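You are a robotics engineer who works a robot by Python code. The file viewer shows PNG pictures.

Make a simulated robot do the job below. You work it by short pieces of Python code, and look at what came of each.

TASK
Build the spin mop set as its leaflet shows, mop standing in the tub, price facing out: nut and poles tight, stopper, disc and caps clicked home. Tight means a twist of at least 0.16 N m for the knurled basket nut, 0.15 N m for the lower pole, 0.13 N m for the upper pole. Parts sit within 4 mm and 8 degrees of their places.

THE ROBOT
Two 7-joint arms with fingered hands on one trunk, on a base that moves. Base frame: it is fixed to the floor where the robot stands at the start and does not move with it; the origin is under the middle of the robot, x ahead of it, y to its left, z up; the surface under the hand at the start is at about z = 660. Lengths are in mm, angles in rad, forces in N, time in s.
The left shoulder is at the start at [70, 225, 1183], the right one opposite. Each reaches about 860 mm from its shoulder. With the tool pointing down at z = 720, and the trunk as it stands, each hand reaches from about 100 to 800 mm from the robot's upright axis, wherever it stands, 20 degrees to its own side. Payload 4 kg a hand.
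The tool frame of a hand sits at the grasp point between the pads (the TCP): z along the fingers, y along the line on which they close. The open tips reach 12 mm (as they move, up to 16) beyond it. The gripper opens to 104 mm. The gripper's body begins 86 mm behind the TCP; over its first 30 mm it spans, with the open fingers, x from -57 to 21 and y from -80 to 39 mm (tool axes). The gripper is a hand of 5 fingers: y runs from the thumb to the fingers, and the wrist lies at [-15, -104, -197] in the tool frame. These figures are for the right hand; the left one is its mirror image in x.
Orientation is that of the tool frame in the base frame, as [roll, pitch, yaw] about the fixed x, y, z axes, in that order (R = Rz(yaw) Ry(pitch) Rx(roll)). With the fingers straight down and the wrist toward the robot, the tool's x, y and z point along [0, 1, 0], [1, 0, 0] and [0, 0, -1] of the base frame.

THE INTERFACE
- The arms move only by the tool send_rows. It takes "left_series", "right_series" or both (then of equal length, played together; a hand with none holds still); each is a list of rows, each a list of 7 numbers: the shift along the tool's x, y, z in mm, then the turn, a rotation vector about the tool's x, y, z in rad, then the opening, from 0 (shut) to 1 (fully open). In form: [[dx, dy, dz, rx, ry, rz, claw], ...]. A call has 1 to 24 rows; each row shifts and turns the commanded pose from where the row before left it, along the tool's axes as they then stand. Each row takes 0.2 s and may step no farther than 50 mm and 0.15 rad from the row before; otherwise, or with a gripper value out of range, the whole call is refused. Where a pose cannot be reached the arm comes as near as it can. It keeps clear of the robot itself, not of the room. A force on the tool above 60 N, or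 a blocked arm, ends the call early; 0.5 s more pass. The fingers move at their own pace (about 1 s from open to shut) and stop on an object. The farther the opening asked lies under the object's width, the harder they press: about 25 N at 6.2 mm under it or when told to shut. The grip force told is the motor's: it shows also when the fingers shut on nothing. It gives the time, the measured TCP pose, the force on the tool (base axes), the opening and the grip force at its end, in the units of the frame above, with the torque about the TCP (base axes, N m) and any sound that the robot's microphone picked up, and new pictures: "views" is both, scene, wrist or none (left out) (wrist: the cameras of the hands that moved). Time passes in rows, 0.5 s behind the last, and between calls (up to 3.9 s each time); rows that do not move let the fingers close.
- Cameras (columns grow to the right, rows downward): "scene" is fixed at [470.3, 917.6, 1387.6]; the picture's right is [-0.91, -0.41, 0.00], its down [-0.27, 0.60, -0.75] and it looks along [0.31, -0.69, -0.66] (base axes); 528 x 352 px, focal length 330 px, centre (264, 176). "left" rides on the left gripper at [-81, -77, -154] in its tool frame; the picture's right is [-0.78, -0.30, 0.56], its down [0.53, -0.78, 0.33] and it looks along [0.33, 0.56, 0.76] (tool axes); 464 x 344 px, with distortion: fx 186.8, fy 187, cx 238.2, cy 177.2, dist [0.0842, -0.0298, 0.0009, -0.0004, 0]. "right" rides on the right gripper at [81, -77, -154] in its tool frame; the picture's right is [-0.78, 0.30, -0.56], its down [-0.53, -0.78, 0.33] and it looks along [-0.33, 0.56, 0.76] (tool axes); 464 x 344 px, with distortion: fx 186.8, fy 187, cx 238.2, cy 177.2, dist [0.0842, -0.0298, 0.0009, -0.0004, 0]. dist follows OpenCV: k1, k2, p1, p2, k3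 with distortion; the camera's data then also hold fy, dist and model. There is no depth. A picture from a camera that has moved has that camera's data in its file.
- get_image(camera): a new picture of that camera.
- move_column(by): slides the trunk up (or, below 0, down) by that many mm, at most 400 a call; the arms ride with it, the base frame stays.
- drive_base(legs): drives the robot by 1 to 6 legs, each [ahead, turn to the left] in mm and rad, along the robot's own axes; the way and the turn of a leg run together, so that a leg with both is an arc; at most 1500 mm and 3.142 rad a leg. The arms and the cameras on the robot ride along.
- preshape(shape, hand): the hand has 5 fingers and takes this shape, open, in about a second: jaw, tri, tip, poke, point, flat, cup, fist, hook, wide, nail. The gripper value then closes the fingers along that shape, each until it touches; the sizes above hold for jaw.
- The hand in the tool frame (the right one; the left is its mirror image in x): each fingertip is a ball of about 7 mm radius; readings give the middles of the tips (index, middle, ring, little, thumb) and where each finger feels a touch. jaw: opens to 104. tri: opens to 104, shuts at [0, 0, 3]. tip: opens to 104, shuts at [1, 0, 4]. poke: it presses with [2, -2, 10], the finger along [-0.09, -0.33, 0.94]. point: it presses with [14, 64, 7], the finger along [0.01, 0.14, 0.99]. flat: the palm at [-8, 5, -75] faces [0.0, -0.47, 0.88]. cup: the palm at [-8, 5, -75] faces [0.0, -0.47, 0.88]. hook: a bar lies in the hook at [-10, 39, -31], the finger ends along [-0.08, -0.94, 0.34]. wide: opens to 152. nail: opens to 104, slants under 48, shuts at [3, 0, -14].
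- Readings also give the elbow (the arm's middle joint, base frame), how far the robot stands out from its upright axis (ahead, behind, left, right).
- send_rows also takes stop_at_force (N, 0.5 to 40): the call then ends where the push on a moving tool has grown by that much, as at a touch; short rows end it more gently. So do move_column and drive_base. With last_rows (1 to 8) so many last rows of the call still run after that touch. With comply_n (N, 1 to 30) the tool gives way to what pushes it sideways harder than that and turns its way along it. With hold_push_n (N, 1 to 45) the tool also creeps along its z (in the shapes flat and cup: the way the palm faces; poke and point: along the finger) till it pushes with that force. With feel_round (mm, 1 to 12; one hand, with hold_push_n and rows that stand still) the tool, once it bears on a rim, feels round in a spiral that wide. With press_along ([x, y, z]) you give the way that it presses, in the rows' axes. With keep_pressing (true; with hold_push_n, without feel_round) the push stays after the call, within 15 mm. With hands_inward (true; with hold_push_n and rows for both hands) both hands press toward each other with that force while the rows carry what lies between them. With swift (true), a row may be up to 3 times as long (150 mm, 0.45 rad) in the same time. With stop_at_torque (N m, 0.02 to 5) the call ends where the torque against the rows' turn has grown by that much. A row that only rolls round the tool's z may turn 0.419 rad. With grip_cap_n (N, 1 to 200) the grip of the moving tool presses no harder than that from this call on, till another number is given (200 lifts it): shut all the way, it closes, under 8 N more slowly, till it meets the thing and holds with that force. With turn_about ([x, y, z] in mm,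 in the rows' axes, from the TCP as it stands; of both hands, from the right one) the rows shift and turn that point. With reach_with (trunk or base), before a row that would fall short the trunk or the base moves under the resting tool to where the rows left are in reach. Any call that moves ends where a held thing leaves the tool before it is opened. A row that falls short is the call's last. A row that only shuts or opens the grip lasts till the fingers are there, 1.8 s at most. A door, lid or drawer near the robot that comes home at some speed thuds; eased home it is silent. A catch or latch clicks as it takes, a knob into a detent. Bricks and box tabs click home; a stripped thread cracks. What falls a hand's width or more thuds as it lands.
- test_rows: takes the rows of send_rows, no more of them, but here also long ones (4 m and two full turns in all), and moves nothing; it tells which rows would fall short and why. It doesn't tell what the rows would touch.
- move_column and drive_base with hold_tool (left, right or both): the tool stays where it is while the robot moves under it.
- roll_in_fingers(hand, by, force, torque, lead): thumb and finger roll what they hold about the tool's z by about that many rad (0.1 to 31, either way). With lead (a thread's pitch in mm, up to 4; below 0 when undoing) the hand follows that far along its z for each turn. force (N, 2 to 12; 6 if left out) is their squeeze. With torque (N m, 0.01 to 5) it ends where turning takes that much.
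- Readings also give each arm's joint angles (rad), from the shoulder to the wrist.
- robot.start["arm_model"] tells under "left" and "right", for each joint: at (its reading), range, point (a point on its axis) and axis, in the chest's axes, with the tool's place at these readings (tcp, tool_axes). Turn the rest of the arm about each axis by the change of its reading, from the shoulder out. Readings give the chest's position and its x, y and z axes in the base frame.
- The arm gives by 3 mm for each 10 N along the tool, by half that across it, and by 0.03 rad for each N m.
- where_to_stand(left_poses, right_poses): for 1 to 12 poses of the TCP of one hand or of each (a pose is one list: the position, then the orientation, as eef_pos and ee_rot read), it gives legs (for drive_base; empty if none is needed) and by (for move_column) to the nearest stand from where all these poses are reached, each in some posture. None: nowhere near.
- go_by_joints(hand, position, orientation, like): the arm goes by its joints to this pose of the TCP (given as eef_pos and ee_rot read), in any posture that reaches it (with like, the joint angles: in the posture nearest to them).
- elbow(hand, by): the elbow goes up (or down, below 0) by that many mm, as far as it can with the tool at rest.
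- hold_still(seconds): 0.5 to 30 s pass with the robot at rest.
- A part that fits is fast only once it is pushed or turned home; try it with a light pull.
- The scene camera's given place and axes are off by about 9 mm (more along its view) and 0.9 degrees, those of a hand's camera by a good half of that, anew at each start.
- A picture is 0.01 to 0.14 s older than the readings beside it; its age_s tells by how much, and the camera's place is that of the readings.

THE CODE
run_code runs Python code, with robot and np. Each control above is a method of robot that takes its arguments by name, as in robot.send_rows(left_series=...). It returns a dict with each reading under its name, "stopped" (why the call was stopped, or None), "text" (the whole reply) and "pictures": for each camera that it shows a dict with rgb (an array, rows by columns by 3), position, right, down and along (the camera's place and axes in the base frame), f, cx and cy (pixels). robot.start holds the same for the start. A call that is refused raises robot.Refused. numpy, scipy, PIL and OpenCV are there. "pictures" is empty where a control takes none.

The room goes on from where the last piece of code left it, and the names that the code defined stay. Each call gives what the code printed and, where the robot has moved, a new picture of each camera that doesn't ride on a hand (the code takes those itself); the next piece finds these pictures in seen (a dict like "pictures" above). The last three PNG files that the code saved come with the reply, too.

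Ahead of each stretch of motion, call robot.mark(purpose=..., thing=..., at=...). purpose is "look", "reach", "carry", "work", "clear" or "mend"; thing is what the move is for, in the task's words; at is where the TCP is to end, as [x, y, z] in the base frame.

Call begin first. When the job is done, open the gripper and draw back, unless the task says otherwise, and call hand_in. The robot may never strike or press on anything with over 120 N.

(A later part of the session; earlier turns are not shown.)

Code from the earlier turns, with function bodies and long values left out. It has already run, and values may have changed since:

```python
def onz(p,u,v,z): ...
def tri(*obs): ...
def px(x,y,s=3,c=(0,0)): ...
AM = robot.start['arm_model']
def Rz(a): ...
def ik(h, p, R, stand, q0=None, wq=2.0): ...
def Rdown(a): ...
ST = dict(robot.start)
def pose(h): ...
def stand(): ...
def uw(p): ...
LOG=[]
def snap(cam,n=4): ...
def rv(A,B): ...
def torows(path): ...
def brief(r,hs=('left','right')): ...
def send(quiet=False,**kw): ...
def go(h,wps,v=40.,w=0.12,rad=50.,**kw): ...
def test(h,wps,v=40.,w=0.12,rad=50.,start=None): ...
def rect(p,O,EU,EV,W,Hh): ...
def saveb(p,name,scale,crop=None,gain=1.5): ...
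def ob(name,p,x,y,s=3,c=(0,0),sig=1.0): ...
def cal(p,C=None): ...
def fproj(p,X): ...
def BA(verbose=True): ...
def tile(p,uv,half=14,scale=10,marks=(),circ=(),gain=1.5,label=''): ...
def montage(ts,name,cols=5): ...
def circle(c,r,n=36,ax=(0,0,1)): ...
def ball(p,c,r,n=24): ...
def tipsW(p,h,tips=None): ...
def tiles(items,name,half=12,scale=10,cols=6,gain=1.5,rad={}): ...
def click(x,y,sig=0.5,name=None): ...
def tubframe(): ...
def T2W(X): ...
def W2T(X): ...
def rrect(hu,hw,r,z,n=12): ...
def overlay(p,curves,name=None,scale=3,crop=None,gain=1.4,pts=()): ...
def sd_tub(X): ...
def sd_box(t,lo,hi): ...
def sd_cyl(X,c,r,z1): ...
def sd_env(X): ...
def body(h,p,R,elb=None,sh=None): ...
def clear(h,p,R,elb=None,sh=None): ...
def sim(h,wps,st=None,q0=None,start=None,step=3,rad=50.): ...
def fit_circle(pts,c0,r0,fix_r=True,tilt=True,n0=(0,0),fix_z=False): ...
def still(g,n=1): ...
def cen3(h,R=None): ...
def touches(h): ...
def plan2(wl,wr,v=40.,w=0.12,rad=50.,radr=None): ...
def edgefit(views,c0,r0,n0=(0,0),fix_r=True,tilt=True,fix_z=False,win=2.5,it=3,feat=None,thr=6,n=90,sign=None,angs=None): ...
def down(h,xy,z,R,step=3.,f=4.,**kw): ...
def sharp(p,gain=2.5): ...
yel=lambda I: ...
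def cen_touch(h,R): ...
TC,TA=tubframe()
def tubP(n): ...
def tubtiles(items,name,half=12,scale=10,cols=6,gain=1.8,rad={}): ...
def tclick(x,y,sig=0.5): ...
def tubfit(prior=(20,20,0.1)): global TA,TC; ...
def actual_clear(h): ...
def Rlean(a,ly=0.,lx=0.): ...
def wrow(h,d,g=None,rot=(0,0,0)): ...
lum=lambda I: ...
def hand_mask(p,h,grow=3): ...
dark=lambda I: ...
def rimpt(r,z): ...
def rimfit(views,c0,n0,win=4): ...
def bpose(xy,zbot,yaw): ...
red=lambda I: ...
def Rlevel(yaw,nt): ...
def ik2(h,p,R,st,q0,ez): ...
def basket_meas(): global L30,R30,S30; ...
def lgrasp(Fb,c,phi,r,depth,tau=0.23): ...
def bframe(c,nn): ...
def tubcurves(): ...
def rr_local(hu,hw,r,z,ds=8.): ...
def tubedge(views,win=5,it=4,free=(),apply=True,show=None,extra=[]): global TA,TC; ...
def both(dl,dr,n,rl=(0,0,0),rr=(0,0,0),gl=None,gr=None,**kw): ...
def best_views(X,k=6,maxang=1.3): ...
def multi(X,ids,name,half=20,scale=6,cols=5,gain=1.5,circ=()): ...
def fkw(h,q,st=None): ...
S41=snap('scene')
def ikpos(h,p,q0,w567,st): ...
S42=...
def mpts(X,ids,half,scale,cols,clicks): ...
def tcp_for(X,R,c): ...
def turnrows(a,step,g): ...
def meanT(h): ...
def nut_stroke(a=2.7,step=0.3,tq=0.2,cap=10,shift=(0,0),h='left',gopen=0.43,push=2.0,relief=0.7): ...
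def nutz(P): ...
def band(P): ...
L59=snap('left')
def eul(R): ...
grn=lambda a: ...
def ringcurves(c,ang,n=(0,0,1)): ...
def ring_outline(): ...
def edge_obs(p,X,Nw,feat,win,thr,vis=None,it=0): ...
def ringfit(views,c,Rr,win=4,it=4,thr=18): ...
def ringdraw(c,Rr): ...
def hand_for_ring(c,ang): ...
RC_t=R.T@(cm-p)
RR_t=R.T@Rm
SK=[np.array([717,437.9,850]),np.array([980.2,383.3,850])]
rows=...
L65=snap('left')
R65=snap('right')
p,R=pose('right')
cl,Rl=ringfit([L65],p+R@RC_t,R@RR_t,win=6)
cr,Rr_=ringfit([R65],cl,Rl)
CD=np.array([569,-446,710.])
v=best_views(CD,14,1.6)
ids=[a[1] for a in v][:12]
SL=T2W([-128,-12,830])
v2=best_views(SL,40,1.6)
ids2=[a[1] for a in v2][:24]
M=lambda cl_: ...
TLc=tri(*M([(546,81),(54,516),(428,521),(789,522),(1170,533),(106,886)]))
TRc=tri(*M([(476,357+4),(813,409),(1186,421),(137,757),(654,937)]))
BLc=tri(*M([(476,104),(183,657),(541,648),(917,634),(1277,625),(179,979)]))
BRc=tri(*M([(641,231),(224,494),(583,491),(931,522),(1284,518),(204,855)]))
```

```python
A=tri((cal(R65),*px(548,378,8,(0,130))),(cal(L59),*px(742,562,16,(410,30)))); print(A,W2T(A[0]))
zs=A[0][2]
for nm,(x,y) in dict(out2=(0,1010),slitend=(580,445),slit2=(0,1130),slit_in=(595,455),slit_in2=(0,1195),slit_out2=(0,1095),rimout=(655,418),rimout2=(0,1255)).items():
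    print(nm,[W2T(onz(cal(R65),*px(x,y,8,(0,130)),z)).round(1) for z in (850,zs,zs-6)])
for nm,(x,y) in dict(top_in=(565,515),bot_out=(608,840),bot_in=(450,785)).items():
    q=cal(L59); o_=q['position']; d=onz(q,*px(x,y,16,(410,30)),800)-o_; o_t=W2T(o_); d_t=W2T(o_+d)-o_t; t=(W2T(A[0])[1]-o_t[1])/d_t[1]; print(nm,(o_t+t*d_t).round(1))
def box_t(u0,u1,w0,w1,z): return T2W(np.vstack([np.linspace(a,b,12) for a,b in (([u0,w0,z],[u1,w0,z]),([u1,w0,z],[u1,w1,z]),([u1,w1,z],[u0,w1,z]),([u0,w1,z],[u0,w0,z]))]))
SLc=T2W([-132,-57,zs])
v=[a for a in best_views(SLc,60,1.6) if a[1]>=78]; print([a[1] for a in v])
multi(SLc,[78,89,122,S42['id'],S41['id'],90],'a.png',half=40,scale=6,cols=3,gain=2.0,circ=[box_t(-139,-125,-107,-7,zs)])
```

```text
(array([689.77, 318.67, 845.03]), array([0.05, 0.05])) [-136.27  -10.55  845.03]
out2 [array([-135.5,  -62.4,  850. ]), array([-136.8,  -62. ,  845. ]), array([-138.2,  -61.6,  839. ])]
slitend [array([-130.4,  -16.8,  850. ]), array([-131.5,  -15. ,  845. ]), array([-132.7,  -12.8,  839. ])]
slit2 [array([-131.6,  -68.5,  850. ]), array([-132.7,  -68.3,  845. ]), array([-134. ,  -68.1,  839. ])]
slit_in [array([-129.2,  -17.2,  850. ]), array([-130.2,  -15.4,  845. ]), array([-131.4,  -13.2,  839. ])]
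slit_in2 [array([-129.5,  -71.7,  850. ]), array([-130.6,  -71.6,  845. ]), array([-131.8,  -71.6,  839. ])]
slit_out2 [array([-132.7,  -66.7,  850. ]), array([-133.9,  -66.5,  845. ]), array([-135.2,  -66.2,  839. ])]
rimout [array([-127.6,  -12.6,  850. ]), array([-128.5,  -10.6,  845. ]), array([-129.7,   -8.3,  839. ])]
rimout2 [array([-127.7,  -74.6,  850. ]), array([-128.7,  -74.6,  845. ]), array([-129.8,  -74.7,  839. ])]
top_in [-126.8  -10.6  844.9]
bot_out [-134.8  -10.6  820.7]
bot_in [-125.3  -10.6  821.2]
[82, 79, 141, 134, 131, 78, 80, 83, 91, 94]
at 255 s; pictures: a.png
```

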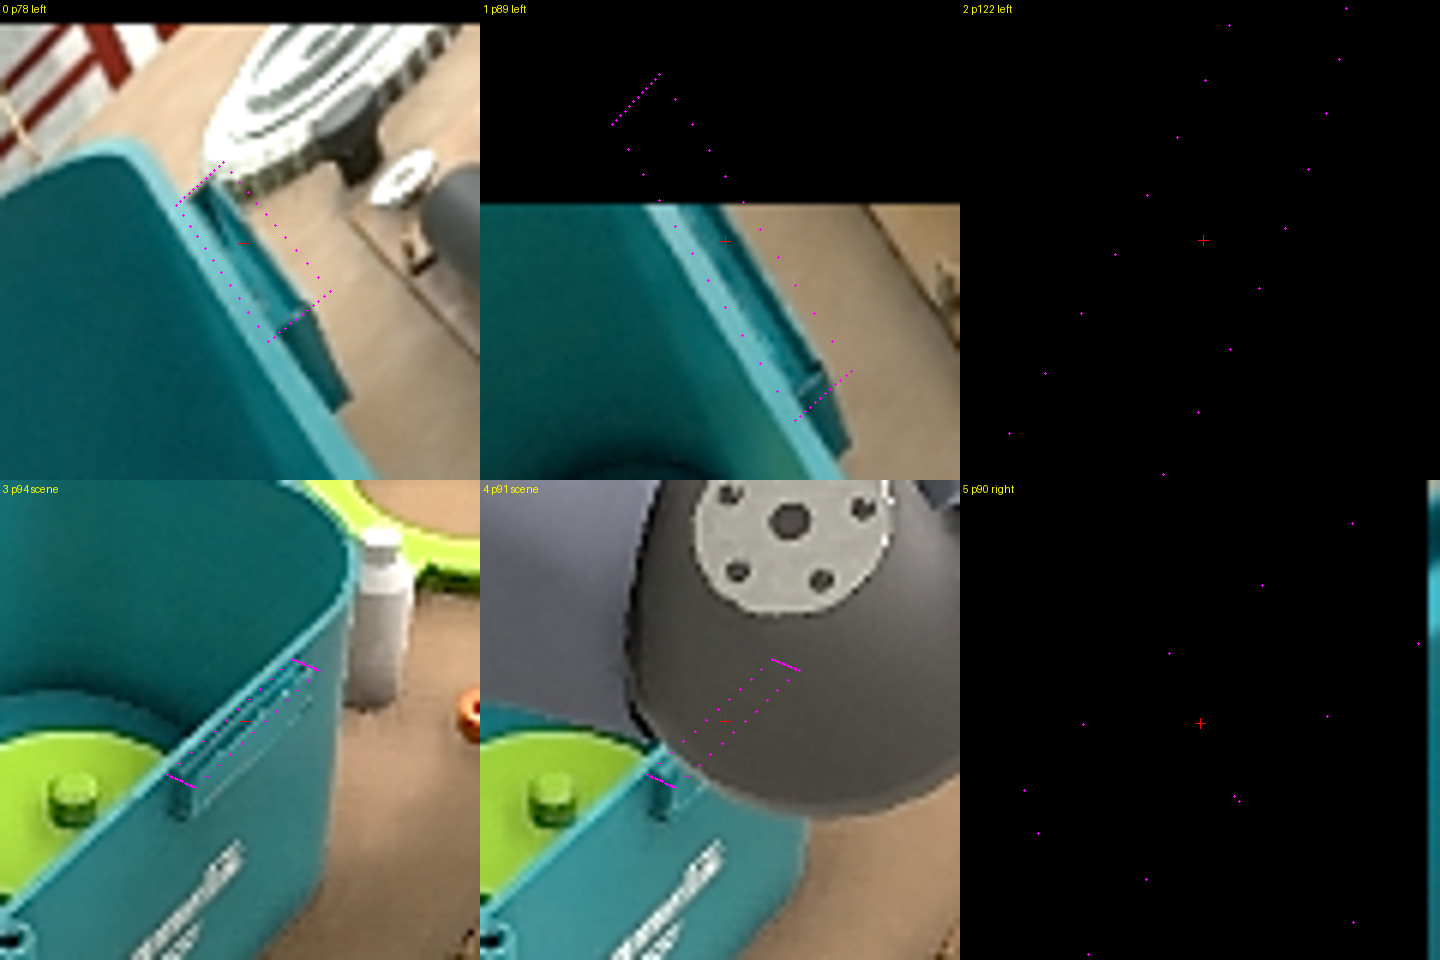

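```python
CTOP=np.array([579.0,-462.8,752.]); CA=-0.215
p,R=pose('right')
for ly in (0.0,0.35):
    Rc_=Rlean(CA,ly,0); print('ly',ly,Rc_[:,2])
    w1=[(p+[0,0,40],R,0.45),([770,80,925],Rdown(0.8),0.4),([630,-330,860],Rlean(0,ly,0),0.3),(CTOP+[0,0,35],Rc_,0.3),(CTOP+[0,0,-10],Rc_,0.3)]
    q=sim('right',w1,step=6)
    pe=T2W([-130.7,-59.5,898]); Re=Rlean(TA,ly,0)
    w2=[(CTOP+[0,0,50],Rc_,0),([700,-250,900],Rc_,0),([720,50,960],Re,0),(pe+[0,0,45],Re,0),(pe,Re,0)]
    sim('right',w2,q0=q,start=(CTOP+[0,0,-10],Rc_),step=4)
```

```text
ly 0.0 [ 0.  0. -1.]
[827. 316. 853.] e=0 [ 0.68 -0.03 -1.13  1.3   0.75 -0.9  -0.22] elb [ 646.  -75. 1034.] [(91, 'palm', 'tub'), (151, 'palm', 'stand')]
[786. 147. 916.] e=0 [ 0.53  0.4  -0.98  2.    0.56 -1.25  0.21] elb [ 597. -215. 1022.] [(114, 'palm', 'tub'), (183, 'palm', 'stand')]
[717. -75. 900.] e=0 [ 0.01  1.08 -0.64  2.38  0.45 -0.99  0.59] elb [ 449. -388. 1118.] [(164, 'palm', 'tub'), (173, 'palm', 'bottle')]
[ 642. -294.  865.] e=0 [-0.19  1.8  -1.02  2.2  -0.64 -0.51  2.2 ] elb [ 453. -428. 1340.] [(182, 'palm', 'card'), (235, 'palm', 'table')]
[ 579. -463.  753.] e=5 [-1.13  1.46 -0.2   1.55 -1.32 -0.41  2.98] elb [ 403. -430. 1249.] [(43, 'palm', 'card'), (123, 'palm', 'table')]
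[ 579. -463.  742.] e=1 [-1.11  1.25  0.01  1.51 -1.54 -0.2   2.98] elb [ 347. -416. 1220.] [(32, 'palm', 'card'), (112, 'palm', 'table')]
[ 579. -463.  742.] e=1 [-1.11  1.23  0.03  1.5  -1.57 -0.17  2.98] elb [ 341. -413. 1217.] [(32, 'palm', 'card'), (112, 'palm', 'table')]
[ 615. -400.  831.] e=0 [-0.88  0.53  0.67  1.94 -2.2   0.76  2.98] elb [ 227. -281. 1095.] [(121, 'palm', 'card'), (201, 'palm', 'table')]
[ 686. -273.  889.] e=0 [-0.42  0.11  0.6   2.31 -2.69  1.35  2.98] elb [ 313. -149.  979.] [(222, 'palm', 'card'), (259, 'palm', 'table')]
[ 708. -123.  925.] e=54 [-0.38 -0.11  0.39  2.49 -2.84  1.46  2.98] elb [328. -73. 972.] [(216, 'palm', 'bottle'), (226, 'palm', 'tub')]
[718.  31. 955.] e=139 [-0.44 -0.24  0.15  2.49 -2.84  1.35  2.98] elb [310. -28. 986.] [(150, 'palm', 'tub'), (217, 'palm', 'bottle')]
[698. 187. 949.] e=203 [-1.1  -0.38 -0.38  2.32 -2.84  0.34  2.57] elb [ 169.   27. 1129.] [(134, 'palm', 'tub'), (254, 'palm', 'bottle')]
[685. 270. 898.] e=0 [-0.06 -0.37 -1.06  1.72 -0.85 -1.7   1.01] elb [422.  33. 983.] [(80, 'palm', 'tub'), (268, 'palm', 'table')]
ly 0.35 [ 0.07  0.34 -0.94]
[827. 316. 853.] e=0 [ 0.68 -0.03 -1.13  1.3   0.75 -0.9  -0.22] elb [ 646.  -75. 1034.] [(91, 'palm', 'tub'), (151, 'palm', 'stand')]
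[786. 147. 916.] e=0 [ 0.53  0.4  -0.98  2.    0.56 -1.25  0.21] elb [ 597. -215. 1022.] [(114, 'palm', 'tub'), (183, 'palm', 'stand')]
[717. -75. 900.] e=0 [-0.05  1.14 -0.58  2.33  0.61 -0.8   0.56] elb [ 441. -398. 1137.] [(169, 'palm', 'tub'), (174, 'palm', 'bottle')]
[ 642. -294.  865.] e=0 [ 1.53  1.91 -2.42  2.   -0.98  0.14  2.45] elb [ 332. -418. 1273.] [(167, 'palm', 'card'), (227, 'palm', 'table')]
[ 579. -463.  753.] e=0 [ 0.87  1.4  -2.54  1.23  1.29  0.85  0.85] elb [ 472. -426. 1229.] [(33, 'palm', 'card'), (113, 'palm', 'table')]
[ 579. -463.  742.] e=0 [ 0.82  1.35 -2.54  1.18  1.34  0.88  0.85] elb [ 481. -422. 1216.] [(23, 'palm', 'card'), (103, 'palm', 'table')]
[ 579. -463.  742.] e=0 [ 0.82  1.35 -2.54  1.18  1.34  0.88  0.85] elb [ 481. -422. 1216.] [(23, 'palm', 'card'), (103, 'palm', 'table')]
[ 615. -400.  831.] e=0 [ 1.03  1.77 -2.23  1.7   0.98  0.37  0.84] elb [ 383. -429. 1299.] [(112, 'palm', 'card'), (192, 'palm', 'table')]
[ 686. -273.  889.] e=0 [ 0.62  1.75 -1.62  2.15  2.63  0.29 -0.71] elb [ 408. -431. 1316.] [(204, 'palm', 'card'), (250, 'palm', 'table')]
[ 708. -123.  925.] e=0 [-1.12  2.13  0.06  2.46  2.84  0.93 -0.46] elb [ 599. -381. 1343.] [(219, 'palm', 'bottle'), (241, 'palm', 'tub')]
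[718.  31. 955.] e=79 [-1.13  2.55  0.19  2.49  2.84  0.98 -0.08] elb [ 689. -284. 1383.] [(151, 'palm', 'tub'), (208, 'palm', 'bottle')]
[698. 187. 949.] e=190 [-1.13  2.55  0.37  2.49  2.84  0.83 -0.07] elb [ 690. -281. 1385.] [(123, 'palm', 'tub'), (235, 'palm', 'bottle')]
[685. 270. 898.] e=270 [-1.13  2.55  0.41  2.49  2.84  0.76 -0.05] elb [ 690. -281. 1386.] [(71, 'palm', 'tub'), (246, 'palm', 'bottle')]
at 255 s; pictures: none, as the robot has not moved
```

```python
def jpath(h,q1,q2,n=7,st=None):
    for t in np.linspace(0,1,n):
        q=np.array(q1)+(np.array(q2)-q1)*t; a,B,pts=fkw(h,q,st); print('  ',a.round(0),B[:,2],'yaw %.2f'%np.arctan2(B[1,1],B[0,1]),q,'elb',pts[3].round(0),clear(h,a,B,pts[3],pts[1])[:1])
def ikbest(h,p,R,st=None,seeds=None,pref=None):
    st=st or stand(); m=1; out=[]
    rg=np.array(AM[h]['range'])
    seeds=seeds or [[a,b,c,1.8,d,-1.2,e] for a,b,c in ((0.2,0.1,-0.9),(0.2,0.4,-0.3),(-0.2,0.3,0.4),(-0.3,0.3,1.0),(0.6,0.4,-1.0),(0,0.8,0)) for d,e in ((0,0),(-0.8,1),(0.8,-1))]
    for s in seeds:
        q,e,pts=ik(h,p,R,st,s,wq=1.0)
        if e<1: out.append((float(np.min(np.minimum(q-rg[:,0],rg[:,1]-q))),q,pts))
    return out
st=stand(); qa,_,_=ik('right',p+[0,0,45],R,st,ST['right_joint angles'])
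for ly in (0,0.3):
    for m,q,pts in ikbest('right',CTOP+[0,0,40],Rlean(CA,ly,0))[::3]: print(ly,'pick',round(m,2),q,pts[3].round(0))
    for m,q,pts in ikbest('right',T2W([-130.7,-59.5,945]),Rlean(TA,ly,0))[::3]: print(ly,'slot',round(m,2),q,pts[3].round(0))
```

```text
0 pick 0.53 [-0.62  0.35  0.9   1.66  1.08 -0.97 -0.71] [ 264. -230. 1029.]
0 pick 0.59 [-0.56  0.31  0.95  1.66  1.04 -1.03 -0.75] [ 276. -217. 1016.]
0 pick 0.65 [-0.5   0.27  1.    1.66  1.   -1.09 -0.79] [ 289. -206. 1004.]
0 pick 0.61 [-0.4   0.21  1.09  1.66  0.93 -1.19 -0.87] [ 315. -188.  987.]
0 pick 0.02 [ 1.31  1.77 -2.55  1.66 -1.38 -0.32  2.98] [ 375. -428. 1282.]
0 pick 0.54 [-0.62  0.34  0.9   1.66  1.08 -0.97 -0.71] [ 265. -228. 1028.]
0 slot 0.02 [ 0.06 -0.38 -1.12  1.8  -0.78 -1.88  0.99] [457.  37. 986.]
0 slot 0.02 [ 0.06 -0.38 -1.12  1.8  -0.78 -1.88  0.99] [457.  37. 986.]
0 slot 0.02 [ 0.06 -0.38 -1.12  1.8  -0.78 -1.88  0.99] [457.  37. 986.]
0 slot 0.02 [ 0.06 -0.38 -1.12  1.8  -0.78 -1.88  0.99] [457.  37. 986.]
0 slot 0.05 [ 0.14 -0.35 -1.17  1.8  -0.7  -1.94  1.06] [480.  28. 984.]
0 slot 0.02 [ 1.13 -0.24 -1.77  1.8   0.61 -1.99  2.16] [ 715.   -4. 1145.]
0.3 pick 0.64 [-0.51  0.42  0.99  1.41  1.33 -1.21 -0.81] [ 296. -253. 1023.]
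0.3 pick 0.65 [-0.38  0.35  1.12  1.41  1.17 -1.36 -0.86] [ 327. -232.  998.]
0.3 pick 0.59 [-0.32  0.32  1.17  1.41  1.1  -1.41 -0.89] [ 342. -225.  990.]
0.3 pick 0.51 [-0.23  0.29  1.26  1.41  1.   -1.5  -0.94] [ 368. -215.  980.]
0.3 pick 0.96 [ 0.13  1.6  -1.6   1.41  1.14  0.66  0.81] [ 432. -433. 1275.]
0.3 pick 0.67 [-0.4   0.36  1.1   1.41  1.19 -1.34 -0.85] [ 323. -235. 1001.]
0.3 slot 0.08 [-0.19 -0.33 -1.01  1.99 -0.78 -1.53  0.99] [383.  19. 981.]
0.3 slot 0.06 [-0.22 -0.34 -1.    1.99 -0.8  -1.51  0.97] [375.  24. 984.]
0.3 slot 0.02 [-0.28 -0.38 -0.97  1.99 -0.84 -1.45  0.92] [358.  36. 993.]
0.3 slot 0.02 [-0.28 -0.38 -0.97  1.99 -0.84 -1.45  0.92] [358.  36. 993.]
0.3 slot 0.17 [-0.02 -0.23 -1.1   1.99 -0.66 -1.66  1.14] [434.  -9. 967.]
0.3 slot 0.14 [-0.08 -0.26 -1.07  1.99 -0.7  -1.62  1.09] [417.  -0. 970.]
at 255 s; pictures: none, as the robot has not moved
```

```python
for hd in (0.0,0.3):
  st2=(360.,122.5,hd,1282.7)
  for ly in (0.45,0.6,0.75):
    for nm,X,a in (('pick',CTOP+[0,0,-10],CA),('slot',T2W([-130.7,-59.5,898]),TA),('slotH',T2W([-130.7,-59.5,945]),TA)):
        o=[x for x in ikbest('right',X,Rlean(a,ly,0),st2) if x[2][3][2]<1150 and x[1][5]<0]
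        if o: m,q,pts=max(o,key=lambda x:x[0]); print(hd,ly,nm,round(m,2),q,pts[3].round(0))
        else: print(hd,ly,nm,'none')
```

```text
0.0 0.45 pick 0.76 [-0.39  0.49  0.94  1.07  1.44 -1.25 -0.98] [ 332. -272. 1016.]
0.0 0.45 slot 0.35 [ 0.01 -0.05 -1.14  1.97 -0.55 -1.45  1.4 ] [441. -68. 954.]
0.0 0.45 slotH 0.29 [ 0.04 -0.11 -1.14  2.06 -0.54 -1.58  1.32] [451. -49. 957.]
0.0 0.6 pick 0.74 [-0.41  0.63  0.76  0.84  1.74 -1.26 -1.04] [ 341. -309. 1041.]
0.0 0.6 slot 0.44 [-0.02  0.04 -1.13  2.   -0.52 -1.28  1.51] [432. -96. 952.]
0.0 0.6 slotH 0.38 [ 0.01 -0.02 -1.13  2.1  -0.5  -1.42  1.43] [441. -79. 953.]
0.0 0.75 pick 0.48 [-0.18  0.67  0.97  0.51  1.49 -1.5  -1.14] [ 397. -321. 1037.]
0.0 0.75 slot 0.5 [-0.05  0.11 -1.11  2.02 -0.52 -1.1   1.62] [ 422. -122.  953.]
0.0 0.75 slotH 0.39 [-0.02  0.07 -1.12  2.13 -0.48 -1.24  1.55] [ 432. -108.  952.]
0.3 0.45 pick 0.6 [-0.51  0.39  1.46  0.88  1.35 -1.41 -1.16] [ 400. -252. 1021.]
0.3 0.45 slot 0.39 [-0.07  0.08 -1.    2.12 -0.63 -1.53  1.52] [486. -84. 952.]
0.3 0.45 slotH 0.29 [-0.2  -0.11 -0.89  2.22 -0.73 -1.53  1.24] [428. -39. 960.]
0.3 0.6 pick 0.54 [-0.54  0.55  1.34  0.58  1.56 -1.45 -1.23] [ 419. -292. 1047.]
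0.3 0.6 slot 0.36 [-0.28  0.03 -0.84  2.15 -0.68 -1.22  1.46] [416. -92. 962.]
0.3 0.6 slotH 0.25 [-0.25 -0.02 -0.87  2.26 -0.68 -1.36  1.36] [420. -72. 960.]
0.3 0.75 pick none
0.3 0.75 slot 0.36 [-0.15  0.25 -0.99  2.15 -0.66 -1.18  1.81] [ 476. -144.  961.]
0.3 0.75 slotH 0.24 [-0.12  0.2  -0.99  2.27 -0.62 -1.32  1.7 ] [ 481. -128.  957.]
at 255 s; pictures: none, as the robot has not moved
```

```python
def jwps(h,qs,g,n=3,st=None):
    o=[]
    for q1,q2 in zip(qs[:-1],qs[1:]):
        for t in np.linspace(0,1,n+1)[1:]:
            a,B,_=fkw(h,np.array(q1)+(np.array(q2)-q1)*t,st); o.append((a,B,g))
    return o
LY=0.5; RCp=Rlean(CA,LY,0); ew=np.array([-np.sin(CA),np.cos(CA),0])
pc=tcp_for(CTOP-8*ew+[0,0,-14],RCp,[-0.3,0,3.3]); print(pc)
qh,e,pts=ik('right',pc+[0,0,50],RCp,st,[-0.4,0.49,0.94,1.2,1.4,-1.25,-0.95]); print(qh,e)
jpath('right',qa,qh)
w1=[(p+[0,0,14],R,0.45),(p+[0,-5,50],R,0.45)]+jwps('right',[qa,qh],0.32,4)
w1[-1]=(pc+[0,0,50],RCp,0.32)
sim('right',w1,step=4); test('right',w1)
```

```text
[ 577.01 -471.9   741.04]
[-0.44  0.52  1.    1.15  1.47 -1.35 -0.87] 0.0026430364939015833
   [827. 316. 898.] [ 0.03  0.1  -0.99] yaw 1.25 [ 0.73 -0.02 -1.11  1.4   0.75 -1.   -0.16] elb [ 657.  -79. 1044.] [(121, 'palm', 'tub')]
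   [859. 226. 858.] [-0.18  0.23 -0.96] yaw 0.99 [ 0.53  0.07 -0.76  1.36  0.87 -1.06 -0.28] elb [ 612. -113. 1008.] [(44, 'palm', 'tub')]
   [862. 105. 802.] [-0.29  0.38 -0.88] yaw 0.73 [ 0.34  0.16 -0.4   1.32  0.99 -1.12 -0.4 ] elb [ 557. -148.  982.] [(-22, 'palm', 'tub')]
   [830. -36. 751.] [-0.29  0.52 -0.8 ] yaw 0.47 [ 0.14  0.25 -0.05  1.28  1.11 -1.18 -0.51] elb [ 497. -184.  971.] [(98, 'palm', 'table')]
   [ 764. -187.  722.] [-0.2   0.6  -0.78] yaw 0.22 [-0.05  0.34  0.3   1.23  1.23 -1.23 -0.63] elb [ 434. -219.  975.] [(67, 'palm', 'table')]
   [ 674. -337.  733.] [-0.05  0.58 -0.81] yaw -0.02 [-0.25  0.43  0.65  1.19  1.35 -1.29 -0.75] elb [ 375. -252.  995.] [(39, 'palm', 'card')]
   [ 577. -472.  791.] [ 0.1   0.47 -0.88] yaw -0.22 [-0.44  0.52  1.    1.15  1.47 -1.35 -0.87] elb [ 322. -282. 1029.] [(67, 'palm', 'card')]
[827. 316. 853.] e=0 [ 0.68 -0.03 -1.13  1.3   0.75 -0.9  -0.22] elb [ 646.  -75. 1034.] [(91, 'palm', 'tub'), (151, 'palm', 'stand')]
[846. 238. 866.] e=0 [ 0.64  0.16 -0.99  1.42  0.91 -0.96 -0.15] elb [ 636. -137. 1027.] [(63, 'palm', 'tub'), (111, 'palm', 'stand')]
[853. 102. 805.] e=0 [ 0.46  0.4  -0.78  1.38  1.21 -0.87 -0.23] elb [ 580. -217. 1012.] [(-23, 'palm', 'tub'), (61, 'palm', 'stand')]
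[825. -41. 753.] e=0 [ 0.23  0.59 -0.57  1.31  1.52 -0.82 -0.4 ] elb [ 512. -278. 1016.] [(100, 'palm', 'table'), (111, 'palm', 'tub')]
[ 760. -180.  733.] e=0 [-0.08  0.77 -0.31  1.32  1.78 -0.77 -0.57] elb [ 430. -327. 1042.] [(78, 'palm', 'table'), (142, 'wrist', 'card')]
[ 685. -315.  739.] e=0 [-0.43  0.85  0.05  1.27  2.02 -0.8  -0.78] elb [ 358. -351. 1078.] [(55, 'palm', 'card'), (87, 'palm', 'table')]
[ 600. -438.  780.] e=0 [-0.77  0.83  0.46  1.21  2.17 -0.88 -0.95] elb [ 295. -352. 1116.] [(53, 'palm', 'card'), (133, 'palm', 'table')]
[ 577. -472.  791.] e=0 [-0.81  0.82  0.55  1.15  2.2  -0.92 -1.  ] elb [ 286. -352. 1123.] [(67, 'palm', 'card'), (145, 'palm', 'table')]
every row is in reach
right fingertips at the last pose, as now bent (base frame): [[593.0, -466.0, 793.0], [592.0, -482.0, 786.0], [560.0, -523.0, 838.0], [555.0, -535.0, 838.0], [555.0, -466.0, 790.0]]
at 255 s; pictures: scene
```

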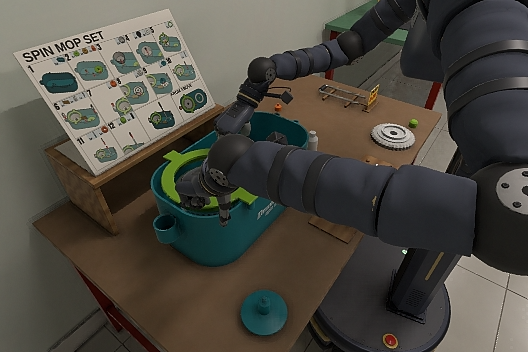

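```python
w1=[(p+[0,0,14],R,0.45),(p+[0,-5,52],R,0.45),([850,120,905],Rlean(0.7,0.15,0),0.4),([835,-110,870],Rlean(0.25,0.3,0),0.35),([730,-340,830],Rlean(-0.1,0.45,0),0.32),(pc+[10,5,65],RCp,0.32),(pc+[0,0,40],RCp,0.32)]
q=sim('right',w1,step=4); test('right',w1+[(pc,RCp,0.3)])
RSe=Rlean(TA,LY,0)
w2=[(pc+[0,0,45],RCp,0),([680,-390,860],Rlean(-0.3,0.45,0),0),([810,-150,930],Rlean(-0.1,0.4,0),0),([790,90,975],Rlean(-0.1,0.45,0),0),(T2W([-128,-80,975]),RSe,0),(T2W([-130.7,-67,898]),RSe,0)]
sim('right',w2,q0=q,start=(pc,RCp),step=4)
```

```text
[827. 316. 853.] e=0 [ 0.68 -0.03 -1.13  1.3   0.75 -0.9  -0.22] elb [ 646.  -75. 1034.] [(91, 'palm', 'tub'), (151, 'palm', 'stand')]
[837. 227. 905.] e=0 [ 0.65  0.18 -1.    1.64  0.69 -1.11  0.06] elb [ 638. -146. 1030.] [(106, 'palm', 'tub'), (146, 'palm', 'stand')]
[847.  74. 898.] e=0 [ 0.48  0.5  -0.78  1.86  0.69 -1.15  0.31] elb [ 580. -248. 1028.] [(77, 'palm', 'tub'), (121, 'palm', 'stand')]
[837. -77. 875.] e=0 [ 0.2   0.83 -0.53  1.91  0.86 -0.91  0.37] elb [ 494. -340. 1063.] [(155, 'palm', 'tub'), (195, 'palm', 'bottle')]
[ 785. -220.  851.] e=0 [-0.25  1.18 -0.28  1.84  1.23 -0.47  0.28] elb [ 418. -406. 1154.] [(211, 'palm', 'table'), (246, 'palm', 'card')]
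[ 713. -353.  828.] e=0 [-0.74  1.01  0.3   1.61  1.87 -0.56 -0.43] elb [ 330. -384. 1144.] [(136, 'palm', 'card'), (184, 'palm', 'table')]
[ 600. -455.  808.] e=0 [-0.82  0.8   0.6   1.28  2.08 -0.89 -0.86] elb [ 280. -348. 1122.] [(83, 'palm', 'card'), (162, 'palm', 'table')]
[ 577. -472.  781.] e=0 [-0.74  0.78  0.57  1.11  2.11 -0.97 -0.99] elb [ 290. -342. 1105.] [(57, 'palm', 'card'), (135, 'palm', 'table')]
every row is in reach
right fingertips at the last pose, as now bent (base frame): [[592.0, -466.0, 743.0], [592.0, -482.0, 736.0], [560.0, -523.0, 788.0], [555.0, -535.0, 788.0], [554.0, -467.0, 740.0]]
[ 577. -472.  741.] e=0 [-0.59  0.76  0.5   0.93  2.09 -1.   -1.1 ] elb [ 316. -336. 1080.] [(18, 'palm', 'card'), (95, 'palm', 'table')]
[ 639. -422.  831.] e=0 [-0.92  0.84  0.58  1.53  1.97 -0.68 -0.59] elb [ 272. -355. 1141.] [(107, 'palm', 'card'), (186, 'palm', 'table')]
[ 727. -304.  885.] e=0 [-0.95  1.07  0.45  1.95  1.29 -0.45  0.35] elb [ 318. -396. 1181.] [(201, 'palm', 'card'), (242, 'palm', 'table')]
[ 798. -168.  924.] e=0 [-0.28  0.97 -0.03  2.13  0.81 -0.87  0.76] elb [ 400. -374. 1098.] [(260, 'palm', 'bottle'), (268, 'palm', 'tub')]
[799. -13. 956.] e=0 [ 0.06  0.61 -0.39  2.3   0.41 -1.29  0.97] elb [ 467. -285. 1011.] [(166, 'palm', 'tub'), (221, 'palm', 'bottle')]
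[760. 136. 975.] e=0 [ 0.16  0.22 -0.78  2.31 -0.05 -1.56  1.13] elb [ 497. -160.  965.] [(143, 'palm', 'tub'), (237, 'palm', 'bottle')]
[684. 255. 941.] e=0 [ 0.04 -0.02 -1.15  2.11 -0.5  -1.54  1.39] elb [453. -79. 955.] [(107, 'palm', 'tub'), (243, 'elbow', 'table')]
[684. 262. 898.] e=0 [ 0.02  0.02 -1.16  2.   -0.52 -1.41  1.46] elb [446. -90. 954.] [(64, 'palm', 'tub'), (230, 'palm', 'bottle')]
at 255 s; pictures: scene
```

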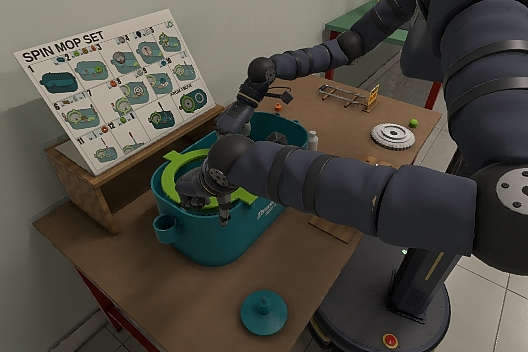

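```python
robot.mark(purpose='clear',thing='green ring',at=[827,311,905])
r=send(right=[wrow('right',[0,0,1.2],0.12),wrow('right',[0,0,0.8],0.3),wrow('right',[0,0,0],0.44)],quiet=True)
p,R=pose('right')
w1=[(p+[0,0,14],R,0.45),(p+[0,-5,52],R,0.45)]+w1[2:]
robot.mark(purpose='reach',thing='price card',at=pc.round().tolist())
r=go('right',w1,rad=35)
L66=snap('left'); R66=snap('right'); hand_mask(L66,'left')
cl,Rl=ringfit([L66],[848,410.7,855],Rz(2.938),win=5)
def cardcurve(c,ang,h=85,t=0,w=45):
    e=np.array([-np.sin(ang),np.cos(ang),0]); n=np.array([np.cos(ang),np.sin(ang),0]); z=np.array([0,0,1.])
    C=[c+w*e,c-w*e,c-w*e-h*z,c+w*e-h*z]; return np.vstack([np.linspace(a,b,14) for a,b in zip(C,C[1:]+C[:1])])+n*t
overlay(R66,[cardcurve(CTOP,CA,63,-1.5),cardcurve(CTOP,CA,0,1.5)],'a.png',7,gain=1.3,crop=(150,130,330,310))
saveb(L66,'b.png',5,gain=1.3,crop=(190,20,464,220))
```

```text
t=262.5 stopped=None
 right p=[ 575.1 -469.8  777.4] yaw=-0.220 z=[0.109, 0.471, -0.875] F=[0.0, 0.7, 0.0] T=[0.02, -0.01, 0.01] gap=34.1 gf=0.1 elbow=[288.5, -349.0, 1113.4] q=[-0.77, 0.81, 0.52, 1.1, 2.22, -0.93, -1.04]
 right joints allow a turn about the tool's z of: [0.524, -0.698]
ring [848.  410.6 855.9] ang 2.938 n [-6.  1.] [148] med 0.23
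at 262 s; pictures: scene, a.png, b.png
```

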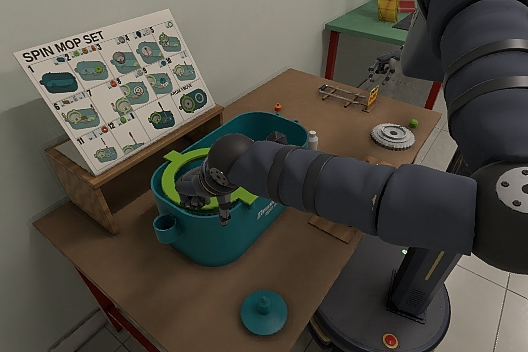

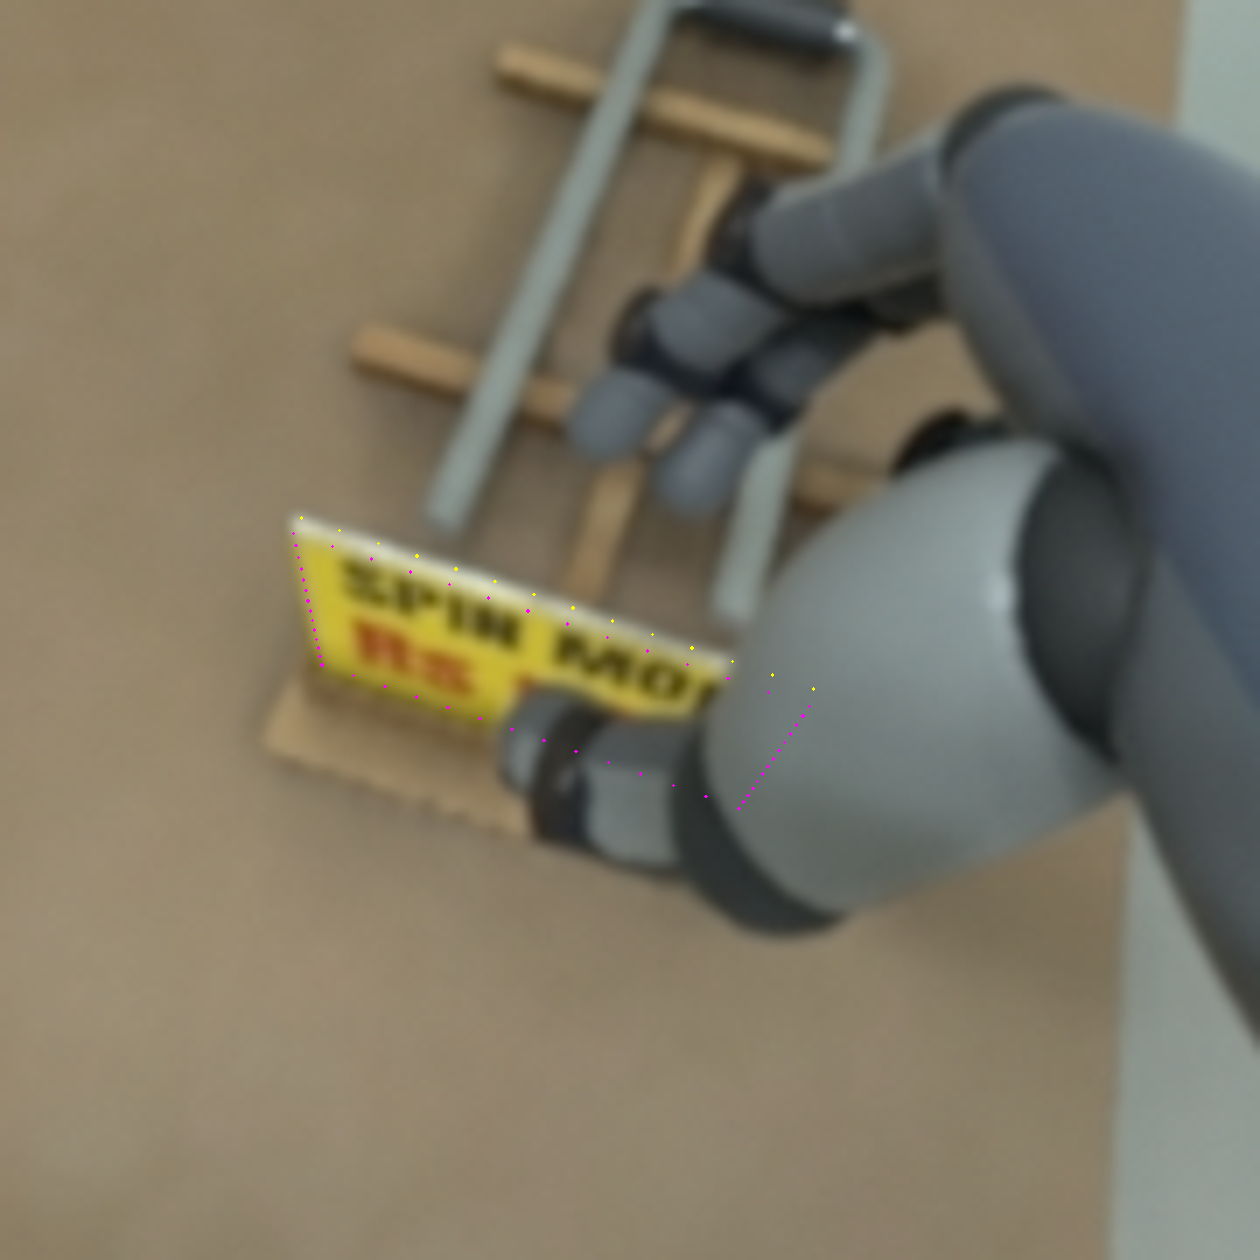

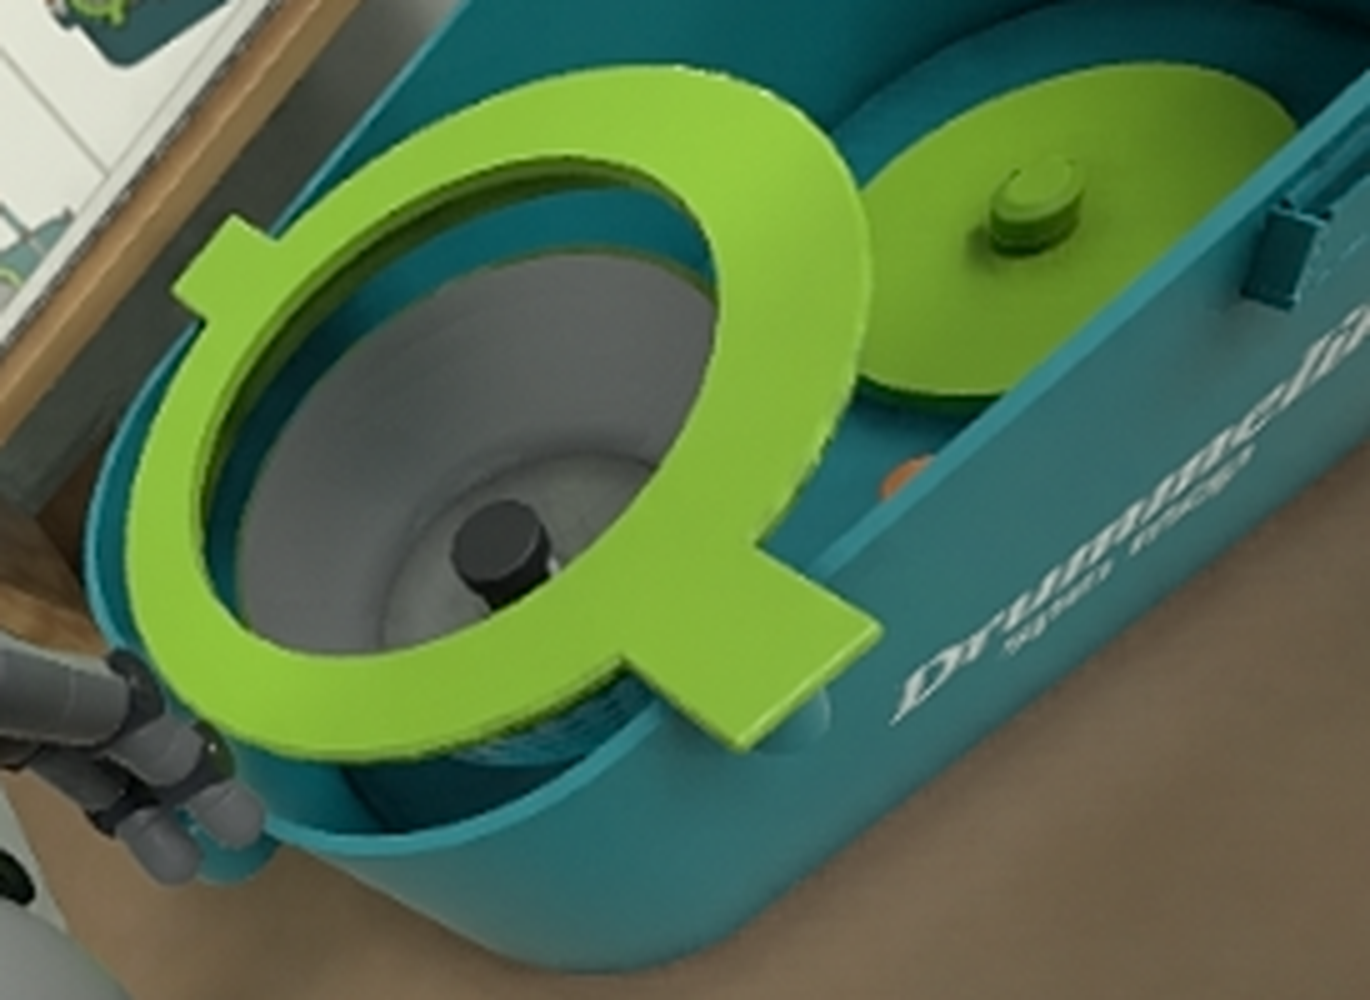

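```python
pc=pc+[0.4,0.3,0]
r=go('right',[(pc,RCp,0.2)],v=12)
r=send(right=still(0.0,2),grip_cap_n=8); print(ST['right_fingertips'])
R67=snap('right')
robot.mark(purpose='carry',thing='price card',at=[684,262,900])
r=send(right=[wrow('right',[0,0,z]) for z in (3,6,9,12,12,6)])
R68=snap('right'); S68=snap('scene')
p,R=pose('right'); c=CTOP+[0.4,0.3,48]
overlay(R68,[cardcurve(c,CA,85,-1.5),cardcurve(c,CA,0,1.5)],'a.png',7,gain=1.3,crop=(150,130,330,310))
overlay(S68,[cardcurve(c,CA,85,-1.5)],'b.png',16,gain=1.3,crop=(345,55,405,120))
```

```text
t=263.9 stopped=None
 right p=[ 576.9 -473.6  743.4] yaw=-0.210 z=[0.098, 0.471, -0.877] F=[-0.3, 1.2, 0.5] T=[-0.01, -0.03, 0.0] gap=18.4 gf=0.1 elbow=[314.0, -343.4, 1090.6] q=[-0.61, 0.8, 0.43, 0.94, 2.18, -0.97, -1.12]
 right joints allow a turn about the tool's z of: [0.873, -0.349]
t=265.2 stopped=None
 right p=[ 576.9 -473.6  743.6] yaw=-0.211 z=[0.099, 0.471, -0.877] F=[-0.6, 1.0, 1.0] T=[0.01, 0.01, -0.05] gap=0.0 gf=8.2 elbow=[314.0, -343.4, 1090.6] q=[-0.62, 0.8, 0.43, 0.94, 2.18, -0.97, -1.12]
 right_touch: [[7.9, -0.2, 4.5], [-7.7, -0.2, 2.8], -, -, [0.5, -1.8, 3.2]] | right joints allow a turn about the tool's z of: [0.873, -0.349]
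[[9.2, 4.1, 5.0], [-9.4, 6.0, 3.3], [-24.6, -7.5, -58.2], [-35.9, -8.0, -64.0], [-0.2, -7.3, 2.7]]
t=266.8 stopped=None
 right p=[ 577.8 -473.1  790.3] yaw=-0.210 z=[0.098, 0.469, -0.878] F=[0.3, 0.3, 0.3] T=[-0.04, 0.01, -0.01] gap=0.0 gf=8.2 elbow=[287.7, -355.4, 1124.0] q=[-0.82, 0.84, 0.54, 1.14, 2.22, -0.92, -1.0]
 right_touch: [[9.2, 0.9, 3.8], [-8.8, 2.2, 4.2], -, -, [0.4, -0.7, 2.4]] | right joints allow a turn about the tool's z of: [0.524, -0.698]
at 267 s; pictures: scene, a.png, b.png
```

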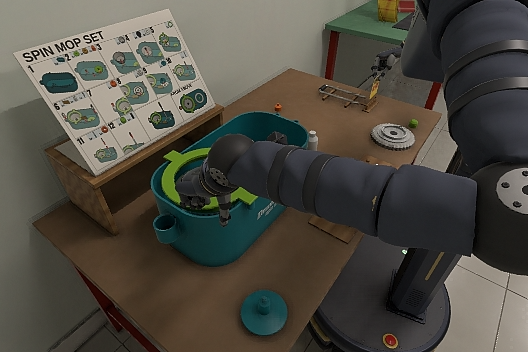

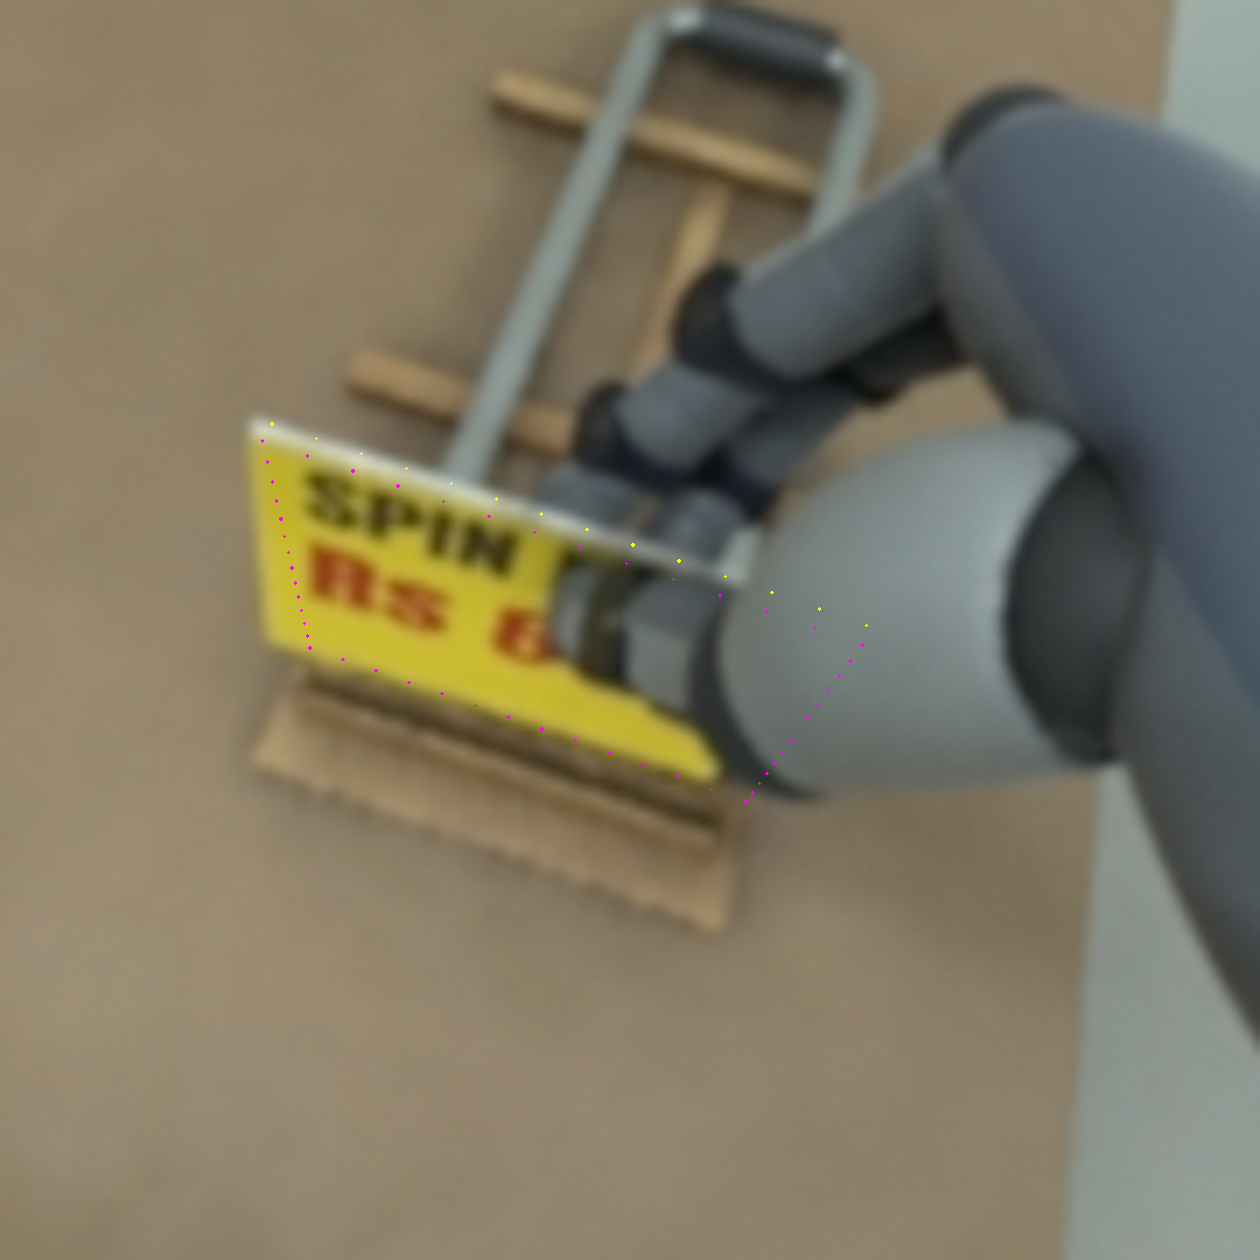

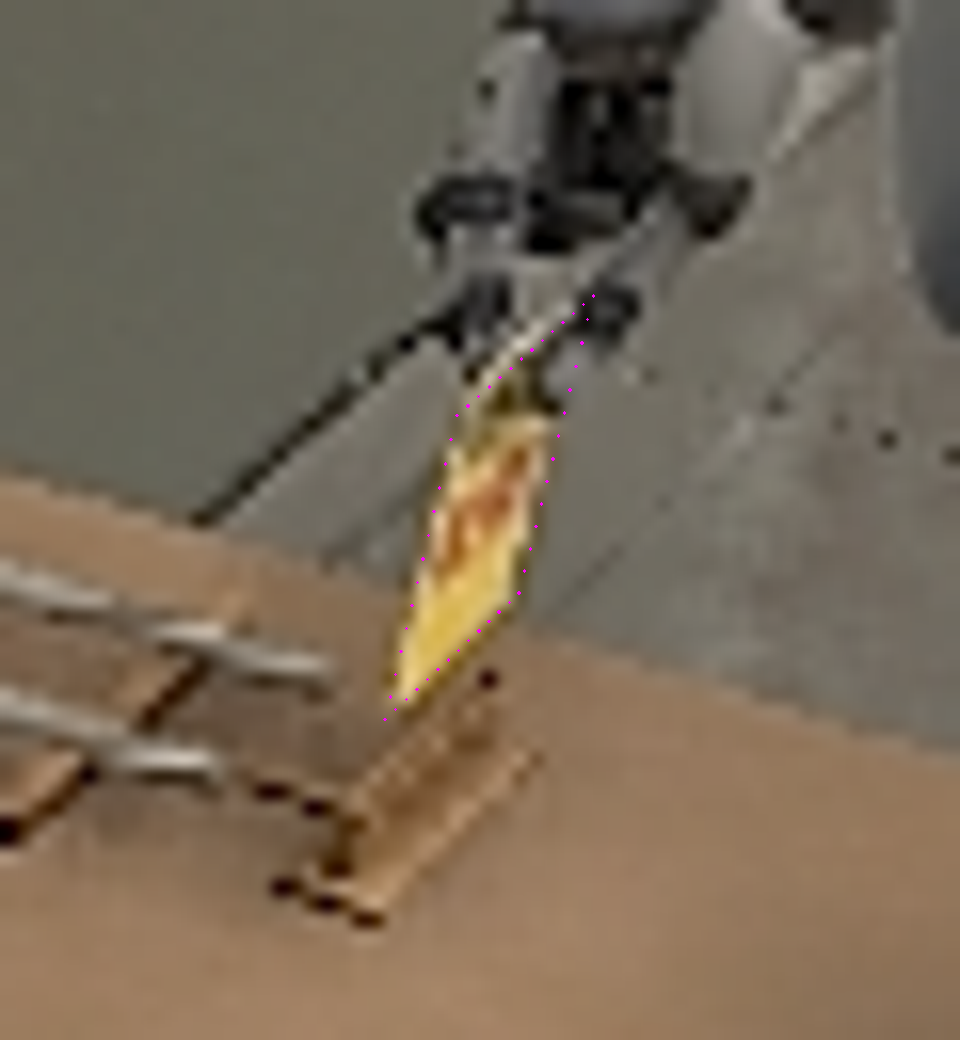

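```python
def virt(h,p,R):
    P0=[P for P in LOG if P['cam']==h][-1]; q=dict(P0); T=R@P0['Rt'].T
    q['position']=np.array(p,float)+T@(np.array(P0['position'])-P0['tcp'])
    for k in ('right','down','along'): q[k]=T@np.array(P0[k])
    return q
def sees(h,p,R,X):
    q=virt(h,p,R); hand_mask(q,h); uv=fproj(cal(q),np.array(X,float)); o=[]
    for m in uv:
        i=m.round().astype(int); o.append((tuple(i.tolist()),'ok' if 0<=i[0]<464 and 0<=i[1]<344 and not q['mask'][i[1],i[0]] else 'NO'))
    return q['position'].round(0),o
tg=[T2W([-131,-10,845]),T2W([-131,-108,845]),T2W([-131,-15,935]),T2W([-131,-105,935])]
for pL,RL in (([690,430,915],Rlean(-1.2,0,-0.3)),([700,440,915],Rlean(-1.45,0,-0.35)),([730,440,915],Rlean(-1.3,0,-0.4)),([680,400,900],Rlean(-1.0,0,-0.3))):
    print(sees('left',pL,RL,tg)); o=ik('left',pL,RL,stand(),ST['left_joint angles']); print('   ',o[0],round(o[1]),o[2][3].round(0))
```

```text
(array([ 571.,  511., 1041.]), [((274, 168), 'ok'), ((287, 123), 'ok'), ((240, 126), 'ok'), ((258, 82), 'ok')])
    [-0.56  0.91  0.31  1.98  1.83 -1.12 -1.31] 0 [ 339.  612. 1105.]
(array([ 604.,  554., 1035.]), [((266, 171), 'ok'), ((269, 135), 'ok'), ((232, 132), 'ok'), ((241, 100), 'ok')])
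    [-0.31  0.9   0.19  1.79  1.9  -1.41 -1.49] 0 [ 385.  608. 1084.]
(array([ 616.,  544., 1029.]), [((296, 163), 'ok'), ((302, 123), 'ok'), ((263, 116), 'ok'), ((276, 81), 'ok')])
    [-0.27  0.84  0.2   1.75  1.89 -1.33 -1.43] 0 [ 388.  597. 1069.]
(array([ 547.,  456., 1026.]), [((272, 176), 'ok'), ((297, 123), 'ok'), ((234, 130), 'ok'), ((265, 75), 'ok')])
    [-0.71  0.88  0.28  2.12  1.68 -0.83 -1.13] 0 [ 309.  606. 1114.]
at 267 s; pictures: none, as the robot has not moved
```

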